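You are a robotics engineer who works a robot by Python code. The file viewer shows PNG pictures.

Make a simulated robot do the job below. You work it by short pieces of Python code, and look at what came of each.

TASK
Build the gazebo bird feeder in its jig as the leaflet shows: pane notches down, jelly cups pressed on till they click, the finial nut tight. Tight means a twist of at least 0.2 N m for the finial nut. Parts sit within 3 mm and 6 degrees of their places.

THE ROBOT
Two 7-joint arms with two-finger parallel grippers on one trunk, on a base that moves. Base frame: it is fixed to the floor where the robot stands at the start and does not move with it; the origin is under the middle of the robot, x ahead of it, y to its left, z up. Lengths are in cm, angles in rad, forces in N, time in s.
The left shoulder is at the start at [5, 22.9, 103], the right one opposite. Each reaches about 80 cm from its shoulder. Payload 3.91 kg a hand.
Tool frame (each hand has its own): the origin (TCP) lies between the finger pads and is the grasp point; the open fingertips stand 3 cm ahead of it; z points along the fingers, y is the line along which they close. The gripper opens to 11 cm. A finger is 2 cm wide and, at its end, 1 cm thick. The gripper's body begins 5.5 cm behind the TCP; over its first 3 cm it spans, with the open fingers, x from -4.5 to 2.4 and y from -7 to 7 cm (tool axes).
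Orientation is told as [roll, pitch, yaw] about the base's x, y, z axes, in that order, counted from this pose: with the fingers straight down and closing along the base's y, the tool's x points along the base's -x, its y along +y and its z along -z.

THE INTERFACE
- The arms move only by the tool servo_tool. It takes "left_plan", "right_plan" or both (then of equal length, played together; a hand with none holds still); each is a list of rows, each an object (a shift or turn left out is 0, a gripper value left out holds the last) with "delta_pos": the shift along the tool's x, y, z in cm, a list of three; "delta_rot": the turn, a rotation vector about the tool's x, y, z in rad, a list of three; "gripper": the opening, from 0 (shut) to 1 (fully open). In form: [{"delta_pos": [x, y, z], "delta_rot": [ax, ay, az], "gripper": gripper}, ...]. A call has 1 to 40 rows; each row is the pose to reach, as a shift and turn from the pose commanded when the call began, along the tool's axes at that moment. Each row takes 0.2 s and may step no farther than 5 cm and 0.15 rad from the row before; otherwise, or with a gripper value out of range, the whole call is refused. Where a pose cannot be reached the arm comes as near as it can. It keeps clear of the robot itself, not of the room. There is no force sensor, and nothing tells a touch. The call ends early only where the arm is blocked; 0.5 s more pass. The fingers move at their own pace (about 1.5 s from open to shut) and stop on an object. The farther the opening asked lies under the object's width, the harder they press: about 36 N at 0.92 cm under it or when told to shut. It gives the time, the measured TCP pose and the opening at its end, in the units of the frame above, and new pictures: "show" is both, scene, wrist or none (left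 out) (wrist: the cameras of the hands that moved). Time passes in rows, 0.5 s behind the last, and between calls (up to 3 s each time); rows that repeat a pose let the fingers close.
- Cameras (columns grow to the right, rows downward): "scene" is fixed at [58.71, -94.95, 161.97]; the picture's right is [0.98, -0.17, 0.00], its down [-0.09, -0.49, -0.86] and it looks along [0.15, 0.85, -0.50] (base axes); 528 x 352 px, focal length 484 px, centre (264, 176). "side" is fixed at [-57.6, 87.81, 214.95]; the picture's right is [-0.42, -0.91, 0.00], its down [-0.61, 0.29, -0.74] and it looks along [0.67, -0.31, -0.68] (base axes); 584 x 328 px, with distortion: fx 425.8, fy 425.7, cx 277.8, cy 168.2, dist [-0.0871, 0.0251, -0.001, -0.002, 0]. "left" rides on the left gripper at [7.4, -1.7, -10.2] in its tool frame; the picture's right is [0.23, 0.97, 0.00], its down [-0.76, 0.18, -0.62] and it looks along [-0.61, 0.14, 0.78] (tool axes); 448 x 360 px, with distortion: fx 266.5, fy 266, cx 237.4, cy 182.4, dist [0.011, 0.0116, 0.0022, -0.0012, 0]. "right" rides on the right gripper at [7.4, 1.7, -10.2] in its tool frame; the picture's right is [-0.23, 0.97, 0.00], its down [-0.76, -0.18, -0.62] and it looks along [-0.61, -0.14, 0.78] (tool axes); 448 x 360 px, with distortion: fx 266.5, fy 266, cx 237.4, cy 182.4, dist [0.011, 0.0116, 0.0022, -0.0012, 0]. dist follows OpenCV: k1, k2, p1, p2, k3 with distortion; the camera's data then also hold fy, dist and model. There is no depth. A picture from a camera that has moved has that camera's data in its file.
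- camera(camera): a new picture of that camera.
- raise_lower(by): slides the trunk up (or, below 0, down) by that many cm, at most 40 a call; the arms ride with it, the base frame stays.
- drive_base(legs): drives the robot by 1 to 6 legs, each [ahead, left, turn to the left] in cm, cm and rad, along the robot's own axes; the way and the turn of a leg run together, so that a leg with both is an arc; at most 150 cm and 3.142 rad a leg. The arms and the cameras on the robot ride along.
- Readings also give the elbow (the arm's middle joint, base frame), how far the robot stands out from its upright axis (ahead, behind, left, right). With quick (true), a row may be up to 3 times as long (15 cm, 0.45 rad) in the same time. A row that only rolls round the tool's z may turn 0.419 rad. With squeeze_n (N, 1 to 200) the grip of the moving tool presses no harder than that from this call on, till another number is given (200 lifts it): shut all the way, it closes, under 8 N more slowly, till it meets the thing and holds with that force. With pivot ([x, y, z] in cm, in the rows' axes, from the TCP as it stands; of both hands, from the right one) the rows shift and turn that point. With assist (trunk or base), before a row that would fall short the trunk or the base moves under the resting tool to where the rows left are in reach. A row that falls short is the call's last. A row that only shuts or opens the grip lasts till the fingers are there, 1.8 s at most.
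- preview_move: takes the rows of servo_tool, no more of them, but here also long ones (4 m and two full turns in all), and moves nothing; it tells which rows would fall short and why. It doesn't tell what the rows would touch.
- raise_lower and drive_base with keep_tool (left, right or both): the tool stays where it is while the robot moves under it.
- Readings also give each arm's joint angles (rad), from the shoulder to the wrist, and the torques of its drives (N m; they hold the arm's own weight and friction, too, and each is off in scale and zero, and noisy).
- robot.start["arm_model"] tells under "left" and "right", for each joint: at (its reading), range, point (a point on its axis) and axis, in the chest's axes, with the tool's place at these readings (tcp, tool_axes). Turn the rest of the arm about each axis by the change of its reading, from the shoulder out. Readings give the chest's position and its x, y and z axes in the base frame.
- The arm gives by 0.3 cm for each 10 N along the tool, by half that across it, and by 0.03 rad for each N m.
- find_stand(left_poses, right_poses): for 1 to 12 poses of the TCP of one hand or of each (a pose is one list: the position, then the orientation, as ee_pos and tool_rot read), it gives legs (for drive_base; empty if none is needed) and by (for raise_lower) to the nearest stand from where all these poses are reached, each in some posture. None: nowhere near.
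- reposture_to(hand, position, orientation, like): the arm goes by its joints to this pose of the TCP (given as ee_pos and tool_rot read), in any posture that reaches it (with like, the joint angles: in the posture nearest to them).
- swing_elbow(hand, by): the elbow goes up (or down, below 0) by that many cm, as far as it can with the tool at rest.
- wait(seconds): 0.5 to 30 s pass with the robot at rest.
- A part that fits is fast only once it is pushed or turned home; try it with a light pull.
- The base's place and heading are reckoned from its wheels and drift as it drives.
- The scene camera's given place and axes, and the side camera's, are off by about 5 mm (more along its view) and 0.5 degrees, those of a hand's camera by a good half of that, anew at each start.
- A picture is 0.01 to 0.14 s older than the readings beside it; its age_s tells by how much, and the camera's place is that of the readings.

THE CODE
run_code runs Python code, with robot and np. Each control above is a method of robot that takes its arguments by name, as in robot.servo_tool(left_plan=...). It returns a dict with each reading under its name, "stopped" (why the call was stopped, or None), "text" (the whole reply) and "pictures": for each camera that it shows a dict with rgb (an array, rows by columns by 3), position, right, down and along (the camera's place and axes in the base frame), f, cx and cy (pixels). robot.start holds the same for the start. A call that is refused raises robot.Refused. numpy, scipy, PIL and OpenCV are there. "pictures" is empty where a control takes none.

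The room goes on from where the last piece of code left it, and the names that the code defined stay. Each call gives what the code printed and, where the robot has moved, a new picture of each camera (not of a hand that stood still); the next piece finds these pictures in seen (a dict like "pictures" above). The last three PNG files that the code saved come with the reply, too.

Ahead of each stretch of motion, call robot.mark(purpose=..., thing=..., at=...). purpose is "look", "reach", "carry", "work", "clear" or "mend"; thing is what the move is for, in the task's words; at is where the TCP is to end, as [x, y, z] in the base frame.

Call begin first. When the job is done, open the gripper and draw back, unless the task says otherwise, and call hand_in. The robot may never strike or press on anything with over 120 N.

Request:
begin()

```text
The code runs in /workdir/runs/start0.
time: 0.0
left_ee_pos: [40.63, 32.9, 104.28]
left_tool_rot: [0.0, 0.0, 0.0]
left_finger_gap: 11.0
left_joint angles: [2.009, 1.096, -1.468, 1.752, -1.262, 2.011, -2.405]
left_joint torques: [9.41, -3.48, 5.03, -2.35, -0.08, 0.02, 0.04]
left_elbow: [19.21, 49.36, 109.98]
right_ee_pos: [40.88, -8.3, 103.4]
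right_tool_rot: [-0.001, 0.0, 0.0]
right_finger_gap: 11.04
right_joint angles: [1.852, 0.466, -1.3, 1.703, -1.25, 1.92, -1.812]
right_joint torques: [11.46, -0.54, 3.68, -1.5, 0.04, 0.02, -0.03]
right_elbow: [32.32, -35.14, 111.32]
trunk travel left (down, up): [-25.0, 25.3]
robot x, y, heading: [0.01, 0.4, 0.004]
stands out: [45.4, 29.5, 55.9, 41.6]
chest position: [-0.1, -0.04, 103.08]
chest axes: [[1.0, 0.0, 0.0], [0.0, 1.0, 0.0], [0.0, 0.0, 1.0]]
at 0 s; pictures: scene, right, left, side
```

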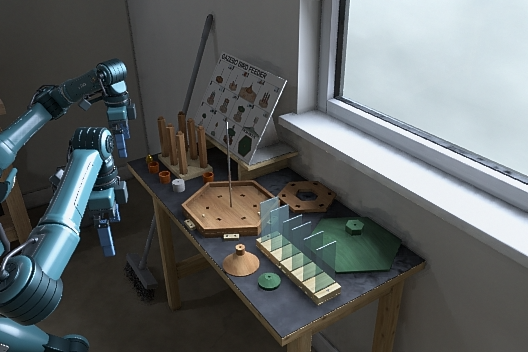

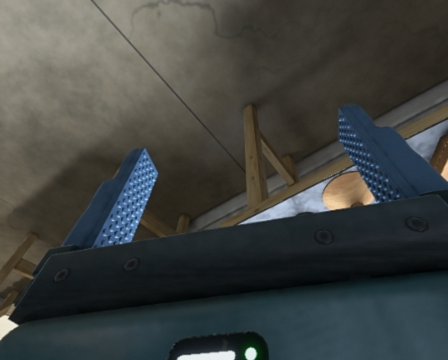

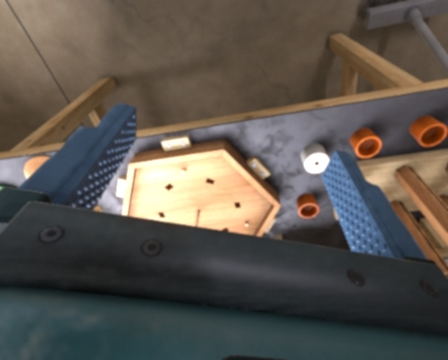

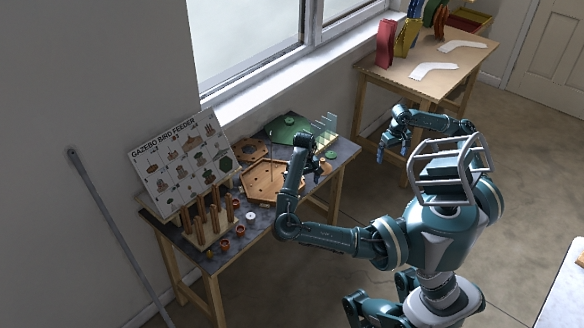

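```python
from PIL import Image
import cv2, os, json
print(robot.start.keys())
P=robot.start['pictures']
for k,v in P.items():
    print(k,{a:(b if a!='rgb' else b.shape) for a,b in v.items()})
print(json.dumps(robot.start['arm_model'],default=str))
def crop(pic,x0,y0,x1,y1,s,name,gain=1.0):
    im=pic['rgb'][y0:y1,x0:x1]
    im=cv2.resize(im,None,fx=s,fy=s,interpolation=cv2.INTER_CUBIC)
    if gain!=1: im=(255*(im/255.)**(1/gain)).astype(np.uint8)
    Image.fromarray(im).save(name)
crop(P['scene'],180,40,300,175,8,'a.png',1.4)
crop(P['side'],120,100,250,230,8,'b.png',1.2)
crop(P['scene'],120,100,430,345,4,'c.png',1.4)
```

```text
dict_keys(['stopped', 'text', 'time', 'left_ee_pos', 'left_tool_rot', 'left_finger_gap', 'left_joint angles', 'left_joint torques', 'left_elbow', 'right_ee_pos', 'right_tool_rot', 'right_finger_gap', 'right_joint angles', 'right_joint torques', 'right_elbow', 'trunk travel left (down, up)', 'robot x, y, heading', 'stands out', 'chest position', 'chest axes', 'pictures', 'arm_model'])
scene {'position': array([ 58.71, -94.95, 161.97]), 'right': array([ 0.9846, -0.175 ,  0.    ]), 'down': array([-0.0879, -0.4947, -0.8646]), 'along': array([ 0.1513,  0.8513, -0.5024]), 'f': 483.6, 'cx': 264.0, 'cy': 176.0, 'age_s': 0.105, 'rgb': (352, 528, 3)}
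right {'position': array([ 33.33,  -6.82, 113.48]), 'right': array([ 0.2279,  0.9737, -0.0013]), 'down': array([ 0.762 , -0.1776,  0.6227]), 'along': array([ 0.6062, -0.143 , -0.7824]), 'f': 266.5, 'cx': 237.4, 'cy': 182.4, 'fy': 266.0, 'dist': array([ 0.011 ,  0.0116,  0.0022, -0.0012,  0.    ]), 'model': 'radial', 'age_s': 0.102, 'rgb': (360, 448, 3)}
left {'position': array([ 33.15,  31.24, 114.5 ]), 'right': array([-0.229 ,  0.9734, -0.0011]), 'down': array([0.7616, 0.1799, 0.6226]), 'along': array([ 0.6062,  0.1418, -0.7825]), 'f': 266.5, 'cx': 237.4, 'cy': 182.4, 'fy': 266.0, 'dist': array([ 0.011 ,  0.0116,  0.0022, -0.0012,  0.    ]), 'model': 'radial', 'age_s': 0.09, 'rgb': (360, 448, 3)}
side {'position': array([-57.6 ,  87.81, 214.95]), 'right': array([-0.4238, -0.9058,  0.    ]), 'down': array([-0.6135,  0.287 , -0.7357]), 'along': array([ 0.6663, -0.3117, -0.6774]), 'f': 425.8, 'cx': 277.8, 'cy': 168.2, 'fy': 425.7, 'dist': array([-0.0871,  0.0251, -0.001 , -0.002 ,  0.    ]), 'model': 'radial', 'age_s': 0.096, 'rgb': (328, 584, 3)}
{"left": {"at": [2.00852, 1.09624, -1.46835, 1.75196, -1.26205, 2.00992, -2.40541], "range": [[-1.15192, 2.96706], [-0.40143, 2.56563], [-2.56563, 2.56563], [0.03491, 2.51327], [-2.86234, 2.86234], [-2.00713, 2.00713], [-3.00197, 3.00197]], "point": [[5.0, 16.46, 0.0], [5.0, 22.9, 0.0], [8.85, 31.17, 1.8], [19.34, 49.57, 6.94], [26.87, 45.32, 11.57], [40.56, 32.93, 20.25], [40.56, 32.93, 14.75]], "axis": [[0.0, -1.0, 0.0], [-0.424, 0.0, 0.9057], [-0.4138, -0.8895, -0.1937], [0.5042, -0.0468, -0.8623], [-0.671, 0.6074, -0.4252], [0.6711, 0.7413, -0.0002], [0.0001, 0.0002, 1.0]], "slides": [false, false, false, false, false, false, false], "tcp": [40.56, 32.93, 1.25], "tool_axes": [[-1.0, -0.0004, 0.0001], [-0.0004, 1.0, -0.0002],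 [-0.0001, -0.0002, -1.0]]}, "right": {"at": [1.85249, 0.46548, -1.2994, 1.70362, -1.25035, 1.91934, -1.81148], "range": [[-1.15192, 2.96706], [-0.40143, 2.56563], [-2.56563, 2.56563], [0.03491, 2.51327], [-2.86234, 2.86234], [-2.00713, 2.00713], [-3.00197, 3.00197]], "point": [[5.0, -16.46, 0.0], [5.0, -22.9, 0.0], [12.98, -27.07, 2.31], [32.29, -35.09, 8.46], [36.23, -26.99, 12.33], [40.81, -8.37, 19.3], [40.81, -8.37, 13.8]], "axis": [[0.0, -1.0, 0.0], [0.278, 0.0, -0.9606], [0.8583, -0.4489, 0.2485], [-0.3835, -0.2395, 0.8919], [0.2242, 0.9127, 0.3415], [-0.9711, 0.2387, -0.0003], [0.0003, -0.0001, -1.0]], "slides": [false, false, false, false, false, false, false], "tcp": [40.81, -8.38, 0.3], "tool_axes": [[-1.0, 0.0003, -0.0003], [0.0003, 1.0, -0.0001], [0.0003, -0.0001, -1.0]]}}
at 0 s; pictures: a.png, b.png, c.png
```

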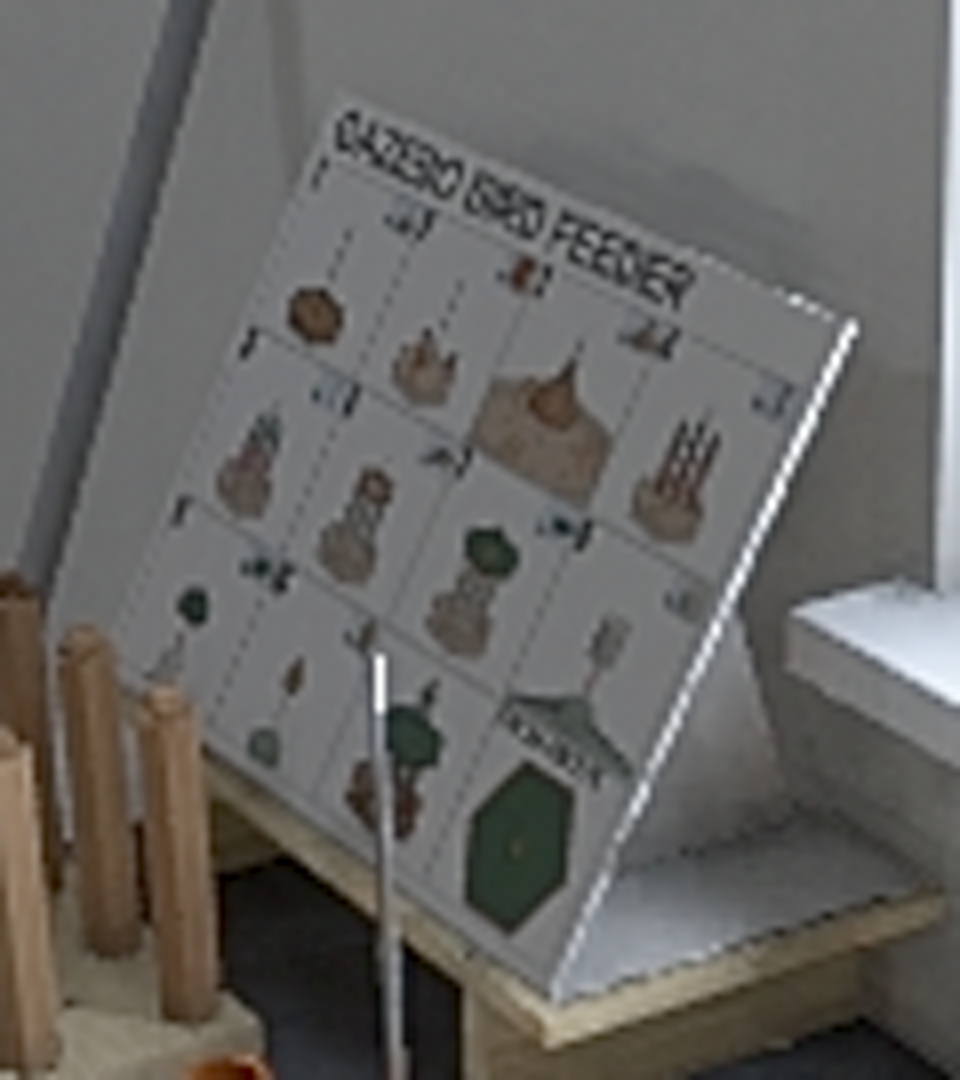

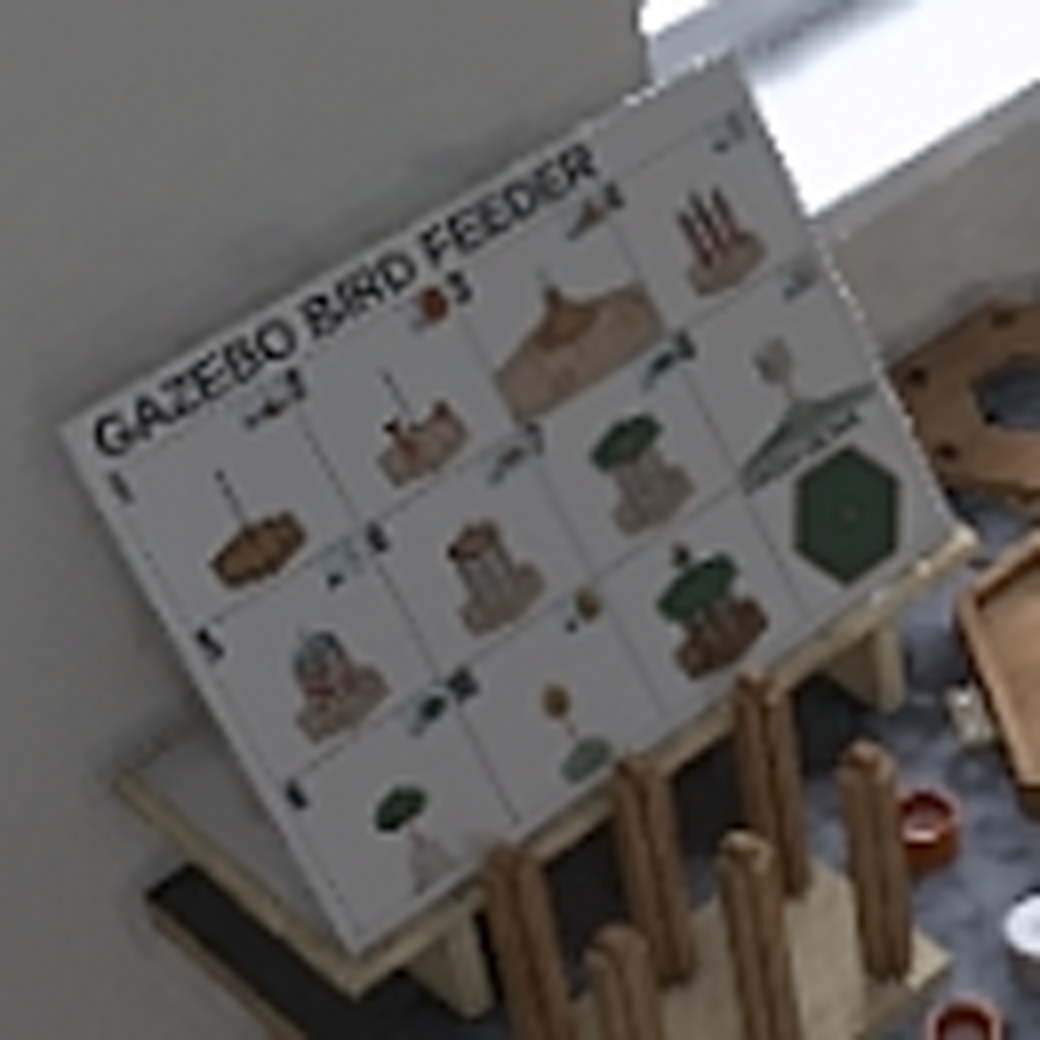

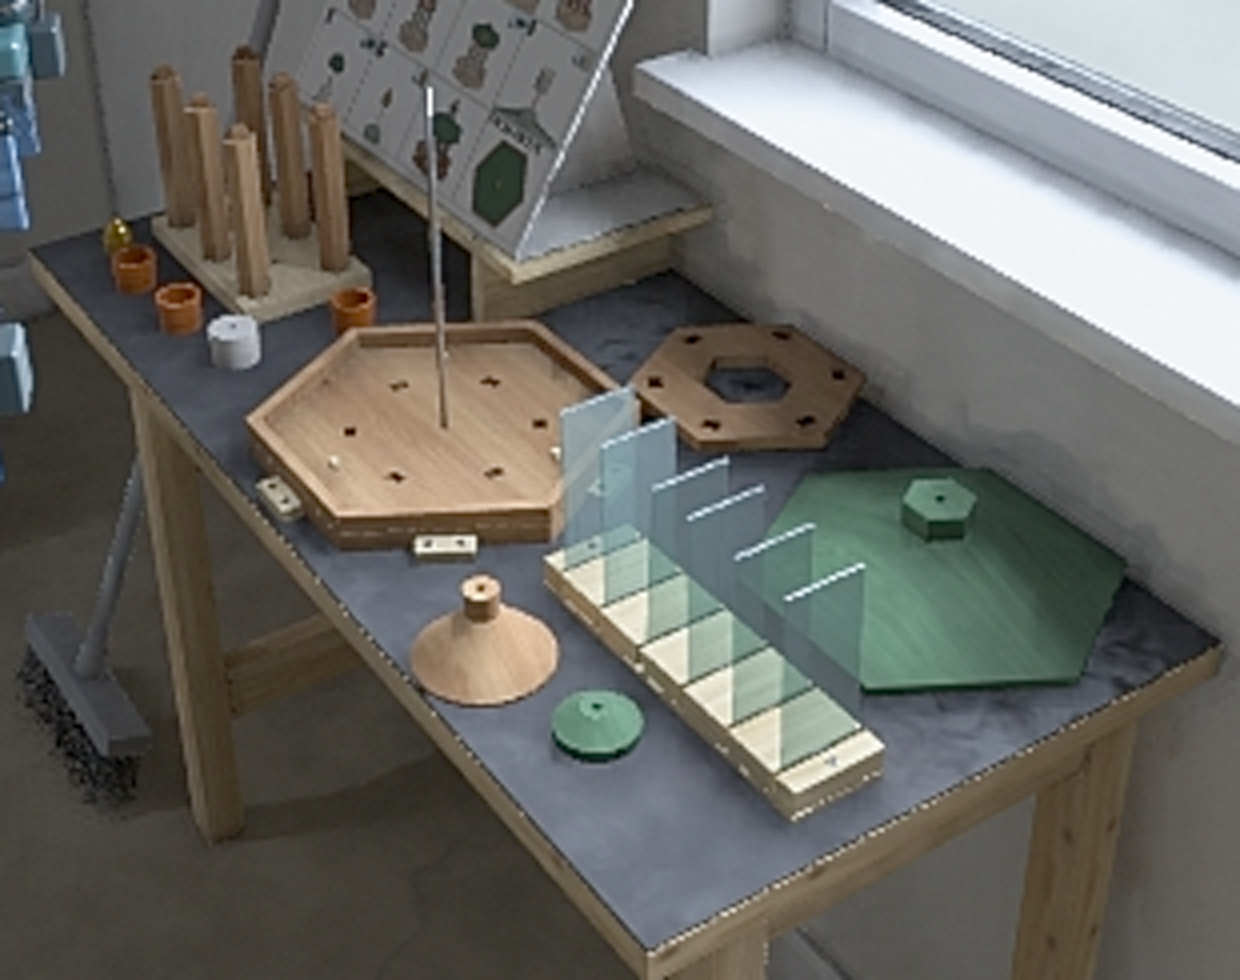

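```python
from scipy.spatial.transform import Rotation as Ro
from scipy.optimize import least_squares
import time,pickle
def avg(cam,n=6):
    ims=[];p=None
    for i in range(n):
        r=robot.camera(camera=cam); p=r['pictures'][cam]; ims.append(p['rgb'].astype(np.float32))
    q=dict(p); q['rgb']=np.mean(ims,0).round().astype(np.uint8); q['f32']=np.mean(ims,0); q['sd']=np.std(ims,0).mean()
    return q
t=time.time()
A0={c:avg(c,6) for c in ['scene','side','left','right']}
print(time.time()-t,[A0[c]['sd'] for c in A0])
def KD(p):
    K=np.array([[p['f'],0,p['cx']],[0,p.get('fy',p['f']),p['cy']],[0,0,1.]])
    return K,np.array(p.get('dist',np.zeros(5)),float)
def RC(p):
    R=np.array([p['right'],p['down'],p['along']],float)
    u,s,vt=np.linalg.svd(R); return u@vt
def proj(p,X):
    X=np.atleast_2d(np.array(X,float)); K,D=KD(p)
    Xc=(X-p['position'])@RC(p).T
    x=Xc[:,0]/Xc[:,2]; y=Xc[:,1]/Xc[:,2]; r2=x*x+y*y
    k=1+D[0]*r2+D[1]*r2*r2+D[4]*r2**3
    xd=x*k+2*D[2]*x*y+D[3]*(r2+2*x*x); yd=y*k+D[2]*(r2+2*y*y)+2*D[3]*x*y
    return np.c_[K[0,0]*xd+K[0,2],K[1,1]*yd+K[1,2]]
def ray(p,uv):
    K,D=KD(p); n=cv2.undistortPoints(np.array(uv,float).reshape(-1,1,2),K,D).reshape(-1,2)
    d=np.c_[n,np.ones(len(n))]@RC(p); return d/np.linalg.norm(d,axis=1,keepdims=True)
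def onz(p,uv,z):
    d=ray(p,uv); return p['position']+d*((z-p['position'][2])/d[:,2])[:,None]
def tri(obs):
    A=np.zeros((3,3));b=np.zeros(3)
    for p,uv in obs:
        d=ray(p,uv)[0]; M=np.eye(3)-np.outer(d,d); A+=M; b+=M@p['position']
    X=np.linalg.solve(A,b); return X,[np.round(proj(p,X)[0]-np.array(uv),1) for p,uv in obs]
def zoom(pic,x0,y0,x1,y1,s,name=None,gain=1.0,pts=None,lines=None,grid=10):
    # pixel centres at integer coordinates
    M=np.array([[s,0,-x0*s],[0,s,-y0*s]],float)
    src=pic.get('f32',pic['rgb']).astype(np.float32)
    im=cv2.warpAffine(src,M,(int((x1-x0)*s),int((y1-y0)*s)),flags=cv2.INTER_CUBIC)
    im=(255*(np.clip(im,0,255)/255.)**(1/gain)).astype(np.uint8).copy()
    if grid:
        for x in range(int(np.ceil(x0/grid)*grid),int(x1),grid):
            X=int((x-x0)*s); cv2.line(im,(X,0),(X,8),(255,255,0),1); cv2.putText(im,str(x),(X-12,20),0,0.38,(255,255,0),1)
        for y in range(int(np.ceil(y0/grid)*grid),int(y1),grid):
            Y=int((y-y0)*s); cv2.line(im,(0,Y),(8,Y),(255,255,0),1); cv2.putText(im,str(y),(10,Y+4),0,0.38,(255,255,0),1)
    T=lambda q:(int(round((q[0]-x0)*s*16)),int(round((q[1]-y0)*s*16)))
    if pts is not None:
        for q in pts:
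            if np.all(np.abs(q)<5000): cv2.circle(im,T(q),32,(255,0,0),-1,cv2.LINE_AA,4)
    if lines is not None:
        for L in lines:
            for a,b in zip(L[:-1],L[1:]):
                if np.all(np.abs(a)<5000) and np.all(np.abs(b)<5000): cv2.line(im,T(a),T(b),(0,255,0),1,cv2.LINE_AA,4)
    if name: Image.fromarray(im).save(name)
    return im
np.set_printoptions(precision=2,suppress=True,linewidth=150)
zoom(A0['side'],130,105,350,285,6,'a.png',1.3)
zoom(A0['left'],0,70,448,270,3.2,'b.png',1.0,grid=20)
zoom(A0['scene'],135,105,285,250,8,'c.png',1.4)
```

```text
16.653690099716187 [np.float32(0.6621957), np.float32(0.6595931), np.float32(4.865372), np.float32(3.4985225)]
at 0 s; pictures: a.png, b.png, c.png
```

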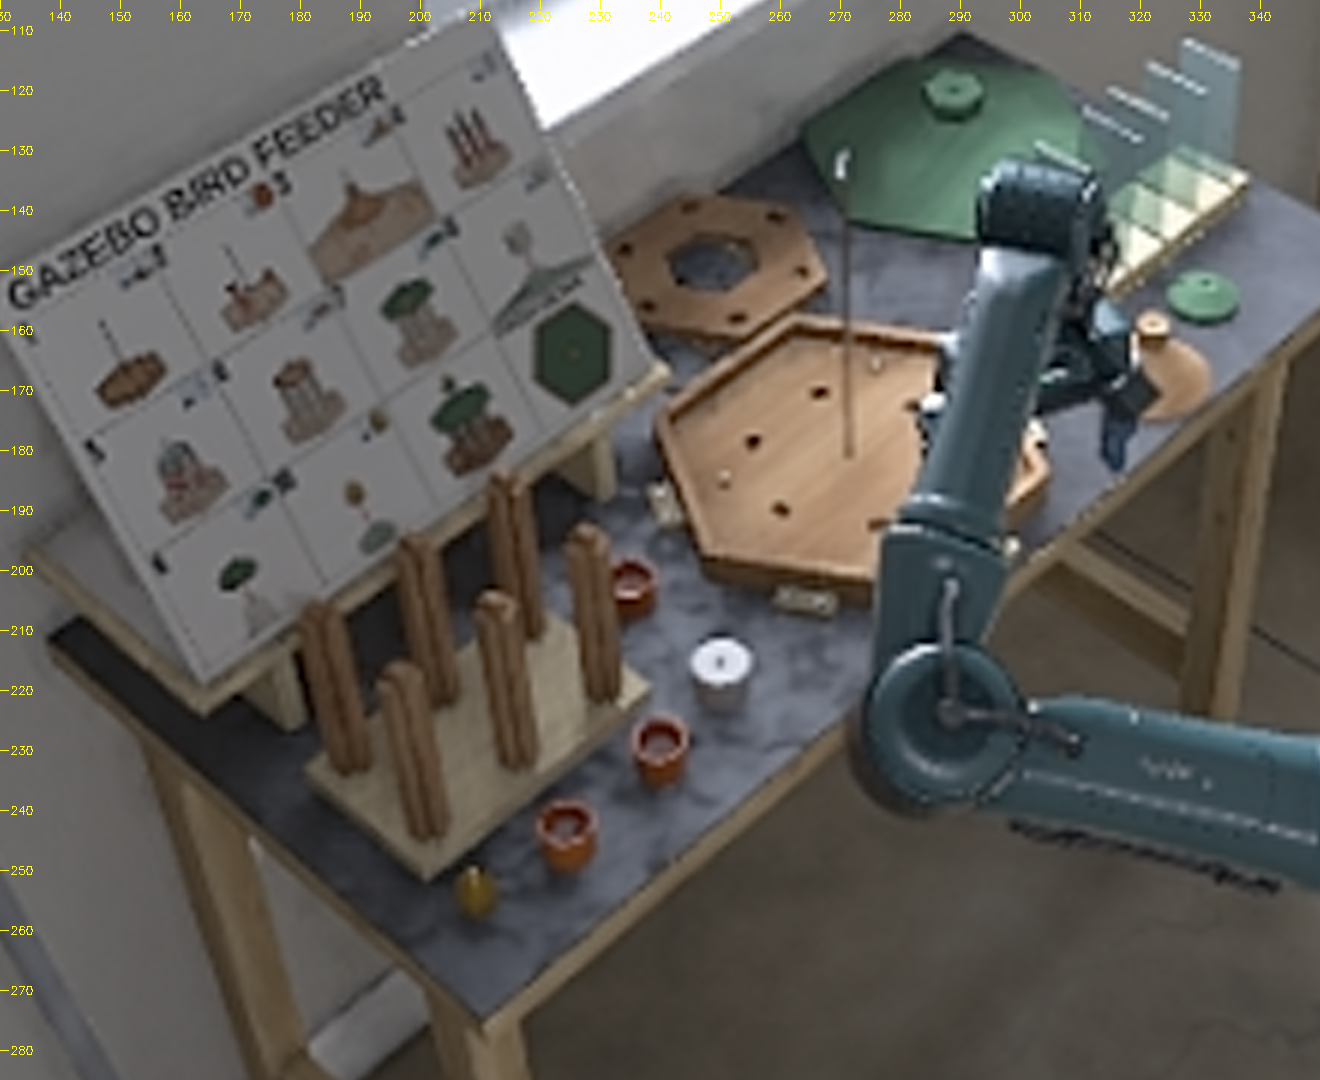

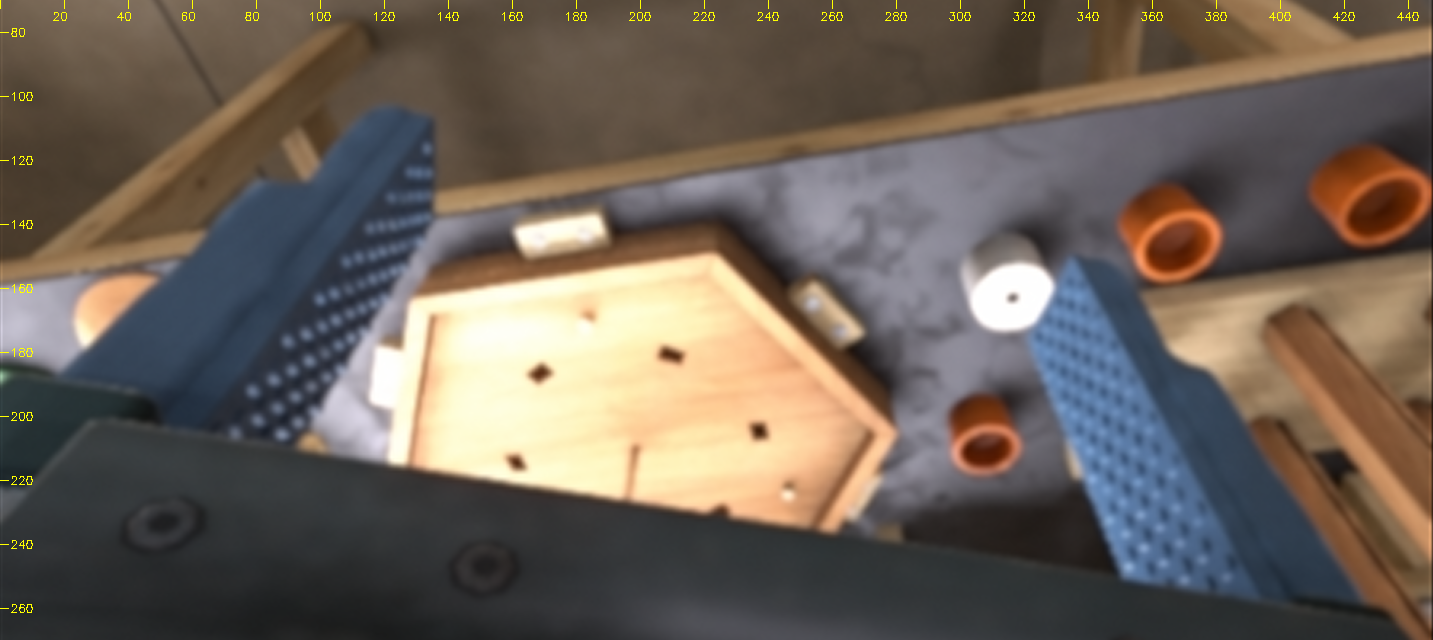

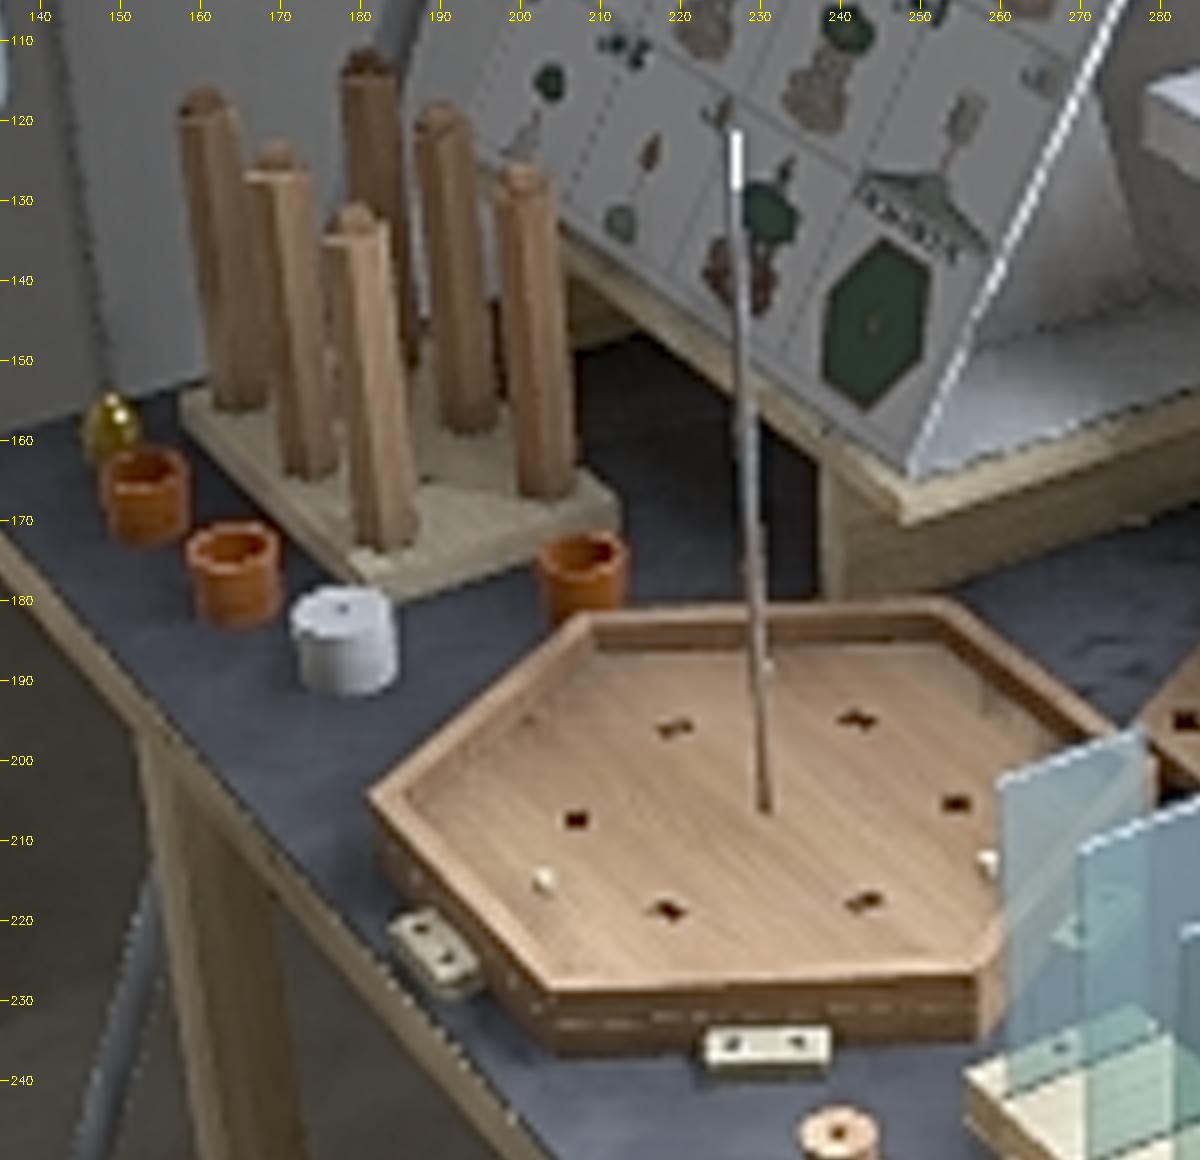

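```python
S,D_,L,Rr=A0['scene'],A0['side'],A0['left'],A0['right']
obs={'rodbase':[(S,(230.6,206.3)),(D_,(271.4,181.5)),(L,(198.7,209.5))],
'rodtop':[(S,(226.8,121.2)),(D_,(270.3,130.5))],
'h180':[(S,(207,207.4)),(D_,(276.5,192.4)),(L,(209.7,180.8))],
'h120':[(S,(219.3,196)),(D_,(260.2,189.9)),(L,(237,204.6))],
'h60':[(S,(242,195)),(D_,(255.5,178.6))],
'h0':[(S,(254.4,205.5)),(D_,(266.6,170.4))],
'h240':[(S,(218.5,218.7)),(L,(168.7,186.5))],
'h300':[(S,(243,217.6)),(L,(161.3,214.3))],
'pegA':[(S,(203,215)),(L,(183.5,171))],
'pegB':[(S,(231,188.5)),(L,(246.3,224)),(D_,(250.7,185))],
'pegC':[(S,(258.5,212.7)),(D_,(276,165.5))],
'cupola':[(S,(177.8,181.2)),(L,(316.5,163)),(D_,(250,215.3))],
'cup1':[(S,(164.2,173.3)),(L,(366.3,145.3)),(D_,(240,228))],
'cup2':[(S,(153.2,164)),(L,(429.5,133.5)),(D_,(224.3,242))],
'cup3':[(S,(207.7,174.5)),(L,(308,209.5)),(D_,(235,201.7))],
'conetop':[(S,(239.8,246.6)),(D_,(322.2,158.6))],
'captop':[(S,(268.8,276.3)),(D_,(331,152.5))],
'rooftop':[(S,(354.5,224.3)),(D_,(289,119.7))],
'finial':[(S,(149,154)),(D_,(209,249.5))],
'tablecorner':[(S,(127,162.3)),(D_,(210.5,274.5))],
}
for k,o in obs.items(): print(k,*tri(o))
zoom(S,215,170,430,330,6,'a.png',1.3)
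zoom(Rr,220,100,448,250,6,'b.png',1.0)
```

```text
rodbase [70.41 31.65 77.46] [array([-0.4, -0.3]), array([-0.9,  0.8]), array([-3.2,  0.7])]
rodtop [ 70.6   31.11 106.82] [array([ 0.6, -0.8]), array([0.3, 0.6])]
h180 [63.04 32.49 77.41] [array([-0.5, -0.5]), array([-1.,  1.]), array([-3.8,  1. ])]
h120 [67.49 38.49 77.46] [array([-0.5, -0.7]), array([-0.9,  1. ]), array([-3.6,  0.8])]
h60 [75.03 37.05 77.8 ] [array([ 0.4, -0.4]), array([0.2, 0.3])]
h0 [77.97 30.15 77.84] [array([ 0.3, -0.3]), array([0.1, 0.2])]
h240 [66.15 26.1  76.9 ] [array([-0.1,  0.1]), array([0.1, 0.3])]
h300 [73.55 25.22 77.03] [array([-0.1,  0.1]), array([0. , 0.2])]
pegA [61.66 28.37 77.31] [array([-0.,  0.]), array([0. , 0.1])]
pegB [71.65 41.39 78.09] [array([-0.6, -0.6]), array([-3.4,  0.8]), array([-0.9,  0.9])]
pegC [78.44 25.01 78.56] [array([ 0.3, -0.4]), array([0.2, 0.3])]
cupola [54.39 48.66 78.66] [array([-0.7, -1.2]), array([-4.6,  1.1]), array([-0.7,  1.1])]
cup1 [49.74 54.89 78.64] [array([-1.1, -1. ]), array([-5. ,  2.3]), array([-0.5,  1.1])]
cup2 [45.82 63.05 78.42] [array([-1. , -1.3]), array([-5.8,  2.3]), array([-0.2,  1.1])]
cup3 [64.67 51.55 78.48] [array([-0.7, -0.8]), array([-3.7,  0.7]), array([-0.8,  0.9])]
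conetop [70.04  4.93 82.29] [array([ 0.1, -0.1]), array([0., 0.])]
captop [76.06 -3.64 78.5 ] [array([-0.4,  0.4]), array([-0.2, -0.2])]
rooftop [101.96   6.7   84.24] [array([ 0.2, -0.3]), array([0.1, 0.2])]
finial [44.72 69.53 78.91] [array([ 0.4, -0.4]), array([0.4, 0.4])]
tablecorner [36.12 72.21 74.87] [array([ 0.7, -0.6]), array([0.6, 0.6])]
at 0 s; pictures: a.png, b.png
```

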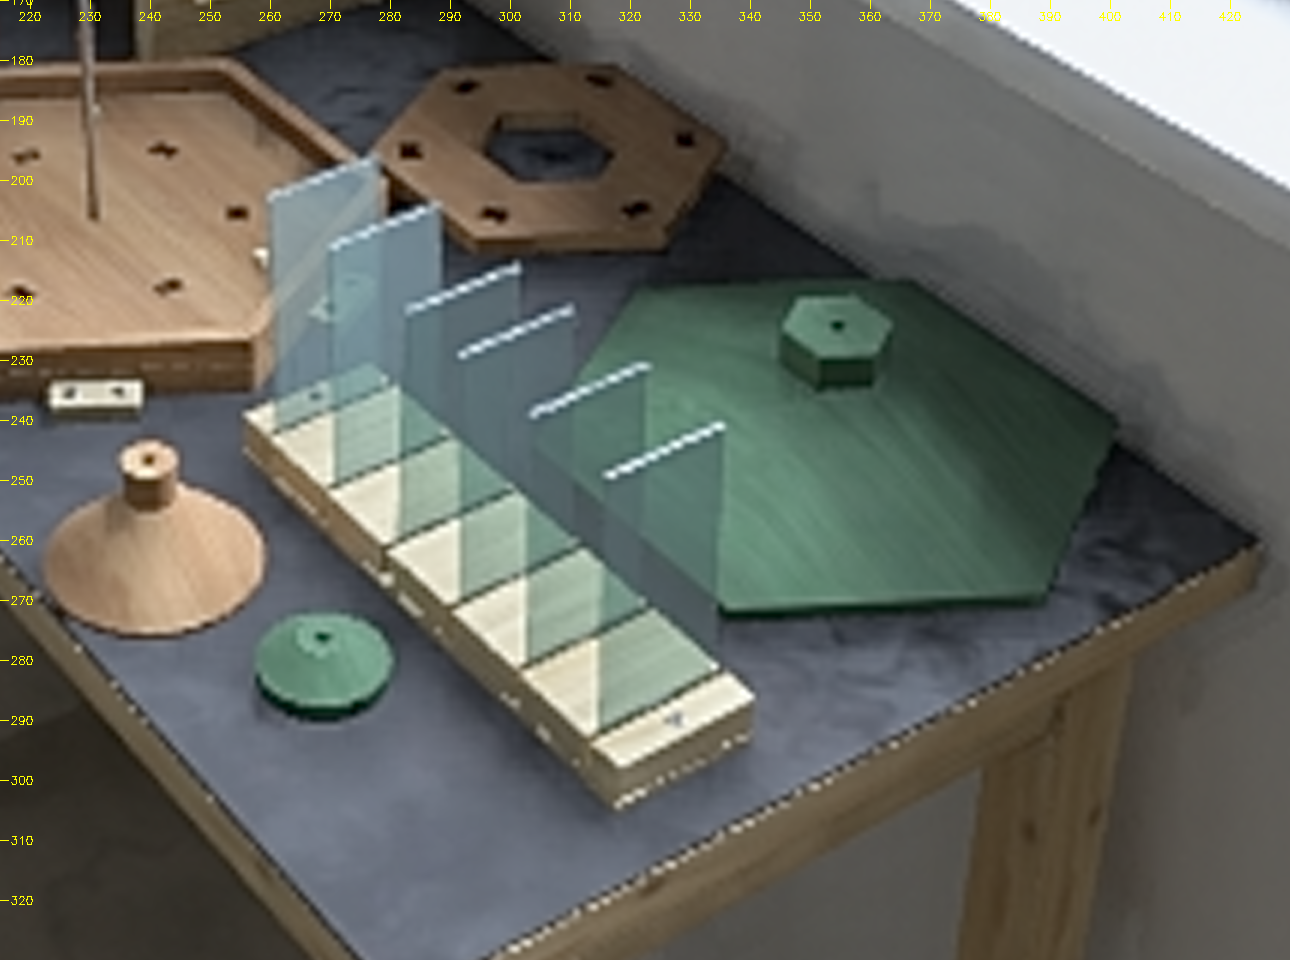

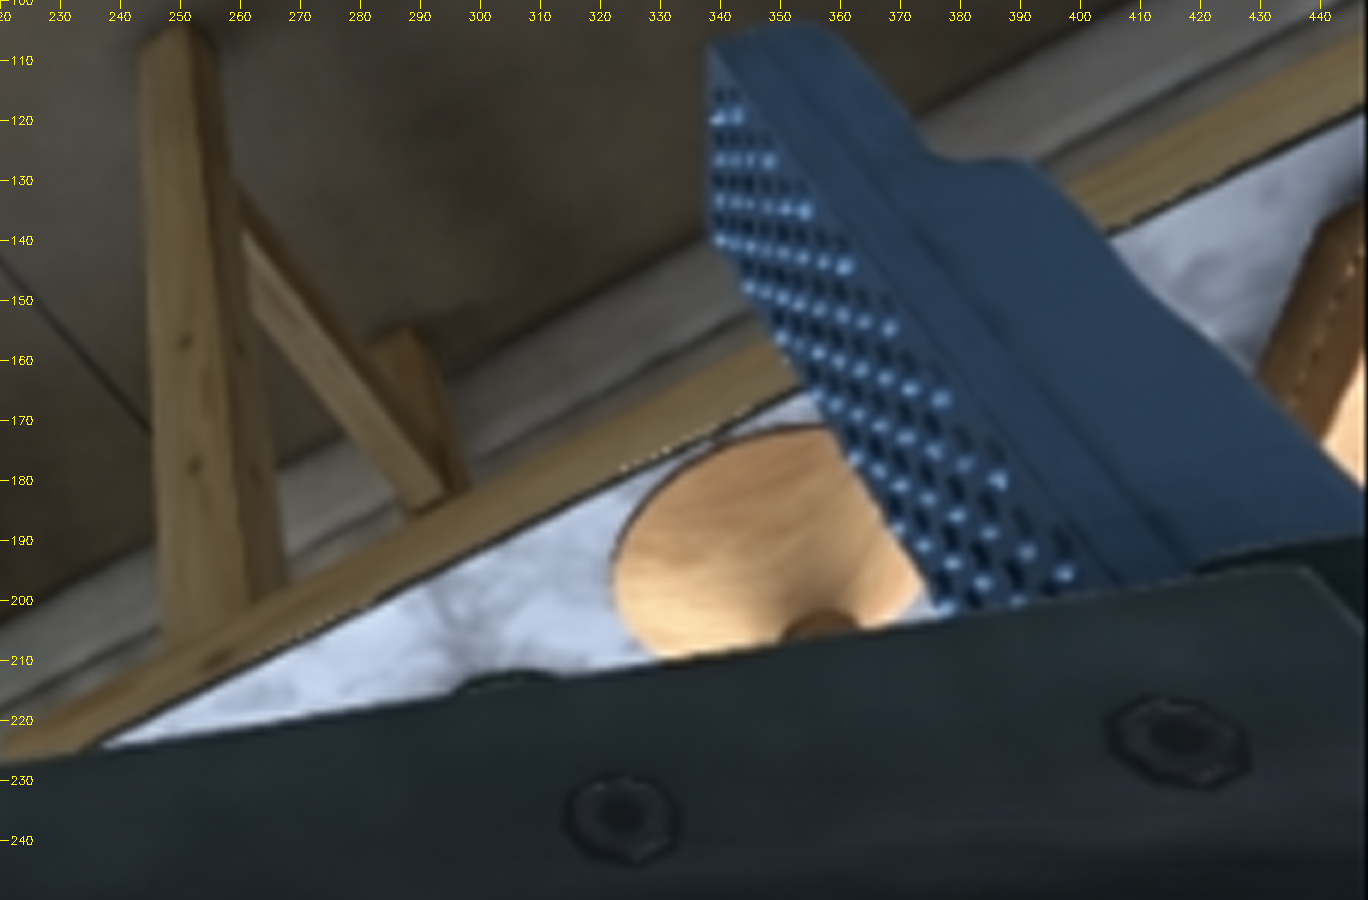

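```python
c=onz(S,[(127,162.3),(282.5,338),(424.5,260)],75); print(c)
e=c[0]-c[1]; print(np.arctan2(e[1],e[0])-np.pi/2,np.linalg.norm(e)); e=c[2]-c[1]; print(np.arctan2(e[1],e[0]),np.linalg.norm(e))
lf=[tri([(S,a),(D_,b)]) for a,b in [((222,51),(127.5,152.5)),((287,80),(212,105)),((249,164.5),(240,166))]]
for x in lf: print(x)
def rect(p,O,ex,ey,w,h,s):
    xs,ys=np.meshgrid(np.arange(int(w*s))/s,np.arange(int(h*s))/s)
    X=O+xs.reshape(-1,1)*ex+ys.reshape(-1,1)*ey
    uv=proj(p,X).astype(np.float32).reshape(xs.shape+(2,))
    return np.clip(cv2.remap(p.get('f32',p['rgb']).astype(np.float32),uv[...,0],uv[...,1],cv2.INTER_CUBIC),0,255)
O=lf[0][0]; ex=lf[1][0]-O; w=np.linalg.norm(ex); ex/=w; ey=lf[2][0]-lf[1][0]; h=np.linalg.norm(ey); ey/=h
print(w,h,ex,ey)
im=rect(D_,O,ex,ey,w,h,28); Image.fromarray(np.clip(im*1.8,0,255).astype(np.uint8)).save('a.png')
im=rect(S,O,ex,ey,w,h,28); Image.fromarray(np.clip(im*2.2,0,255).astype(np.uint8)).save('b.png')
zoom(D_,300,100,584,328,4,'c.png',1.4,grid=20)
```

```text
[[ 35.94  71.53  75.  ]
 [ 76.23 -20.41  75.  ]
 [120.39  -0.69  75.  ]]
0.4129847396827666 100.37588283079242
0.4198886231978635 48.36068436895307
(array([ 75.35,  87.72, 111.26]), [array([ 0.9, -1.4]), array([0.8, 1.5])])
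(array([ 91.79,  48.88, 111.62]), [array([ 0.4, -0.7]), array([0.2, 0.5])])
(array([78.27, 43.05, 85.45]), [array([ 0.1, -0.1]), array([0.1, 0.1])])
42.17619922820219 30.03085905553427 [ 0.39 -0.92  0.01] [-0.45 -0.19 -0.87]
at 0 s; pictures: a.png, b.png, c.png
```

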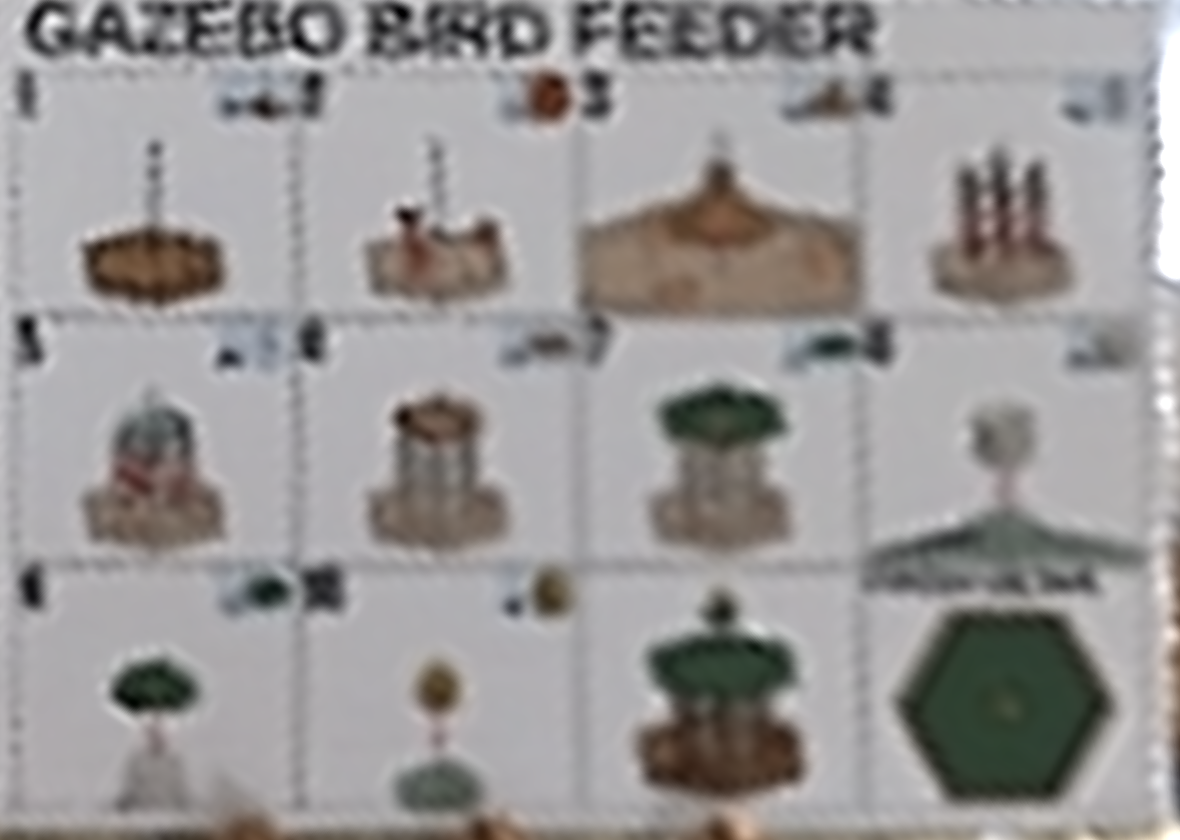

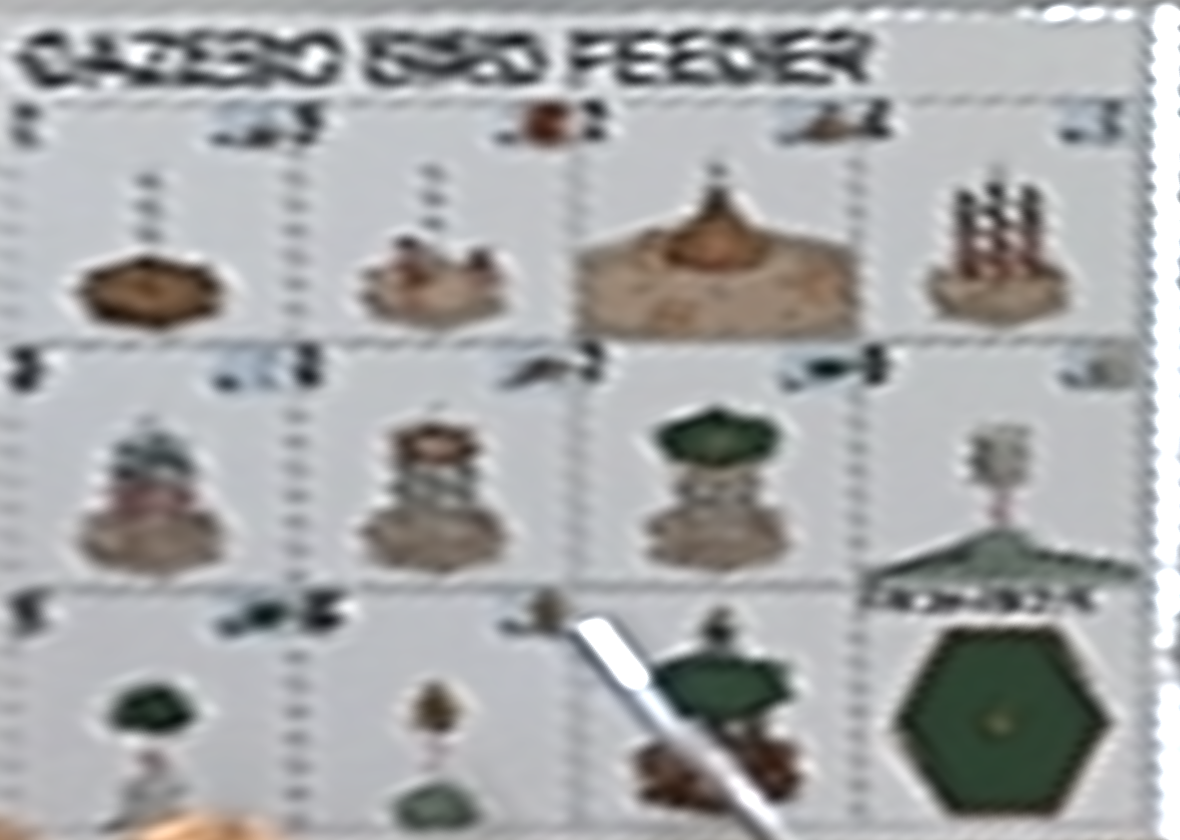

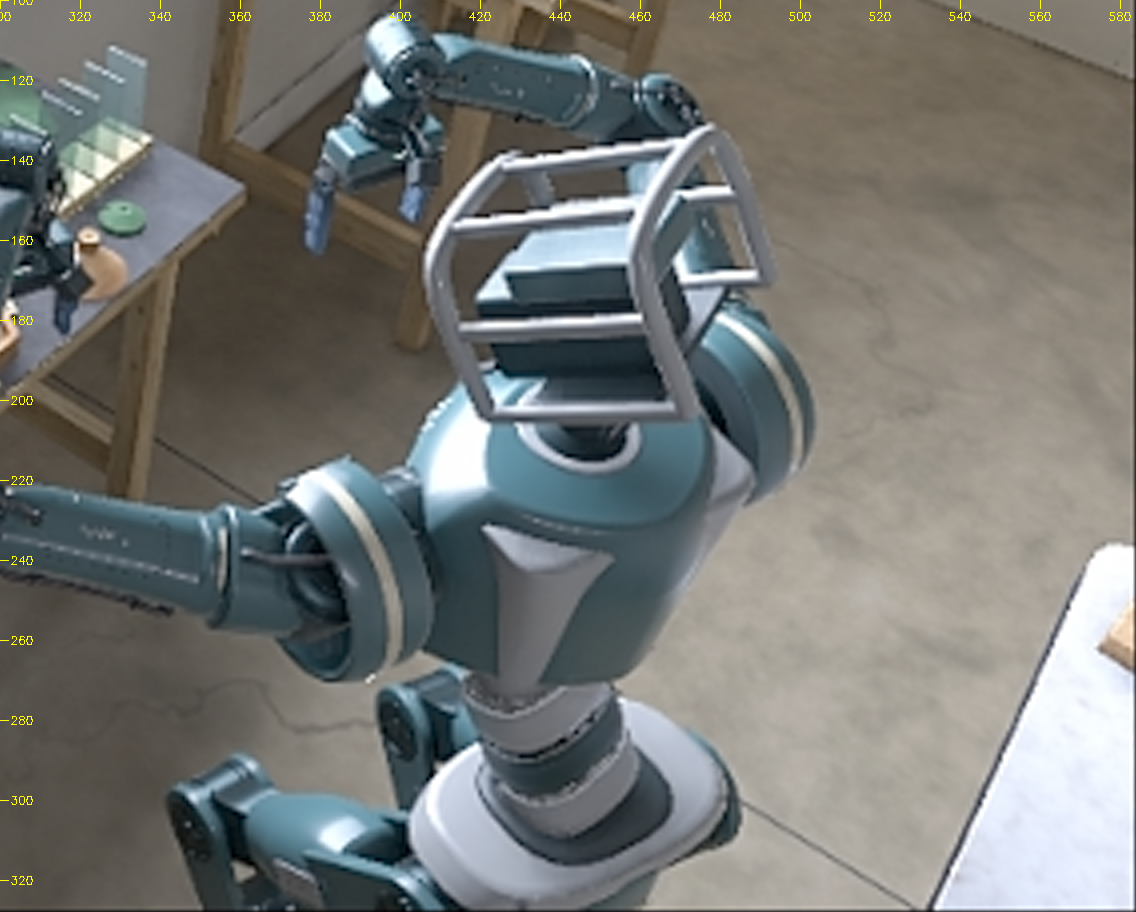

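```python
TH=0.415; T0=np.array([70.4,31.4,0.])
RT=Ro.from_euler('z',TH).as_matrix()
def W(u,v=None,z=None):
    a=np.array(u,float) if v is None else np.array([u,v,z],float)
    return T0+a@RT.T
def Tb(X): return (np.array(X,float)-T0)@RT
for k,o in obs.items(): print(k,Tb(tri([x for x in o if x[0] is not L] if len([x for x in o if x[0] is not L])>1 else o)[0]))
print('table',Tb(c))
more={'post_f1':[(S,(179.3,131.5)),(D_,(228,193.5))],'post_f2':[(S,(169.3,124)),(D_,(212.5,204.5))],'post_f3':[(S,(160.5,117)),(D_,(197,216.3))],
'post_b1':[(S,(200.3,126.5)),(D_,(214,184.7))],'post_b2':[(S,(190.3,119)),(D_,(199,194.7))],'post_b3':[(S,(180.7,112)),(D_,(183,205.7))],
'ringh1':[(S,(283.3,195)),(D_,(237.7,155.8))],'ringh2':[(S,(292.4,184.4)),(D_,(234,146.5))],'ringh3':[(S,(315,183.3)),(D_,(245.6,139.3))],'ringh4':[(S,(329.2,193.2)),(D_,(259,141))],'ringh5':[(S,(321,204.8)),(D_,(263.6,150.2))],'ringh6':[(S,(297.4,205.7)),(D_,(253,158))],
'pane6a':[(S,(315.8,249.2)),(D_,(336.6,115.8))],'pane6b':[(S,(335.8,241)),(D_,(327,111.8))],
'pane5a':[(S,(303.2,239.2)),(D_,(331.3,120.3))],'pane5b':[(S,(323.4,230.8)),(D_,(321,115.7))],
'rack6a':[(S,(317.8,297.8)),(D_,(338.3,134.8))],
'roofc1':[(S,(365.8,216.7)),(D_,(263.5,127))],'roofc2':[(S,(321,218)),(D_,(268,142))],
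'prack':[(S,(183.5,177.5)),(D_,(238.5,219.5))],'prack2':[(S,(157.5,154.5)),(D_,(201,249))],
'rim1':[(S,(208,181.3)),(D_,(246.5,198))],'rim2':[(S,(254,179.7)),(D_,(239,176))],
}
for k,o in more.items(): x=tri(o); print(k,Tb(x[0]),x[1])
im=rect(S,W(40,60,75),RT@[0,-1,0],RT@[-1,0,0],115,62,11); im=(255*(im/255)**0.75).astype(np.uint8); Image.fromarray(im).save('a.png')
im=rect(D_,W(40,60,75),RT@[0,-1,0],RT@[-1,0,0],115,62,11); im=(255*(im/255)**0.75).astype(np.uint8); Image.fromarray(im).save('b.png')
r=robot.camera(camera='left'); print(r['text'])
```

```text
rodbase [-0.02 -0.29 77.67]
rodtop [  0.06  -0.35 106.82]
h180 [-6.38  3.38 77.61]
h120 [ 0.12  7.07 77.61]
h60 [ 6.51  3.3  77.8 ]
h0 [ 6.42 -4.2  77.84]
h240 [-6.03 -3.13 76.9 ]
h300 [ 0.39 -6.93 77.03]
pegA [-9.22  0.75 77.31]
pegB [ 5.1   8.05 78.23]
pegC [ 4.78 -9.09 78.56]
cupola [-7.61 21.63 78.6 ]
cup1 [-9.22 29.26 78.52]
cup2 [-9.46 38.37 78.19]
cup3 [ 2.92 20.18 78.46]
conetop [-11.   -24.08  82.29]
captop [ -8.95 -34.35  78.5 ]
rooftop [ 18.92 -35.32  84.24]
finial [-8.12 45.25 78.91]
tablecorner [-14.91  51.16  74.87]
table [[-15.36  50.62  75.  ]
 [-15.56 -49.76  75.  ]
 [ 32.8  -49.52  75.  ]]
post_f1 [-2.6  27.99 93.31] [array([ 0.4, -0.4]), array([0.3, 0.4])]
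post_f2 [-2.48 36.06 93.19] [array([ 0.7, -0.8]), array([0.6, 0.8])]
post_f3 [-2.4  43.92 93.  ] [array([ 0.7, -0.8]), array([0.6, 0.8])]
post_b1 [ 5.39 28.17 93.09] [array([ 0.4, -0.5]), array([0.3, 0.5])]
post_b2 [ 5.53 35.99 93.13] [array([ 0.6, -0.7]), array([0.5, 0.7])]
post_b3 [ 5.65 44.01 93.08] [array([ 0.8, -0.9]), array([0.6, 0.9])]
ringh1 [21.34 -1.67 77.38] [array([ 4.9, -6. ]), array([2.9, 4.4])]
ringh2 [24.39 -2.48 80.97] [array([ 5. , -6.2]), array([2.9, 4.6])]
ringh3 [ 25.71 -10.21  82.65] [array([ 0.5, -0.7]), array([0.3, 0.5])]
ringh4 [ 24.32 -16.75  80.82] [array([-4.1,  4.8]), array([-1.9, -3.4])]
ringh5 [ 21.27 -16.37  77.1 ] [array([-5. ,  5.7]), array([-2.4, -4. ])]
ringh6 [19.87 -8.7  75.1 ] [array([-0.1,  0.2]), array([-0.1, -0.1])]
pane6a [ -3.29 -45.17  92.03] [array([ 0., -0.]), array([0., 0.])]
pane6b [  2.65 -45.21  91.74] [array([-0.2,  0.3]), array([-0.1, -0.1])]
pane5a [ -3.37 -40.55  91.91] [array([-0.1,  0.1]), array([-0.1, -0.1])]
pane5b [  2.85 -40.5   91.75] [array([-0.1,  0.2]), array([-0.1, -0.1])]
rack6a [ -3.94 -47.63  79.17] [array([-0.5,  0.5]), array([-0.2, -0.2])]
roofc1 [ 30.72 -28.29  77.88] [array([-0.2,  0.3]), array([-0.1, -0.2])]
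roofc2 [ 20.12 -20.53  77.49] [array([ 0.8, -1. ]), array([0.4, 0.6])]
prack [-4.09 25.39 76.83] [array([-0.3,  0.3]), array([-0.2, -0.3])]
prack2 [-4.44 46.44 77.13] [array([ 0.5, -0.4]), array([0.4, 0.5])]
rim1 [ 0.51 15.49 78.81] [array([ 0., -0.]), array([0., 0.])]
rim2 [13.44  7.51 78.75] [array([-0.7,  0.8]), array([-0.4, -0.7])]
taken
at 0 s; pictures: a.png, b.png
```

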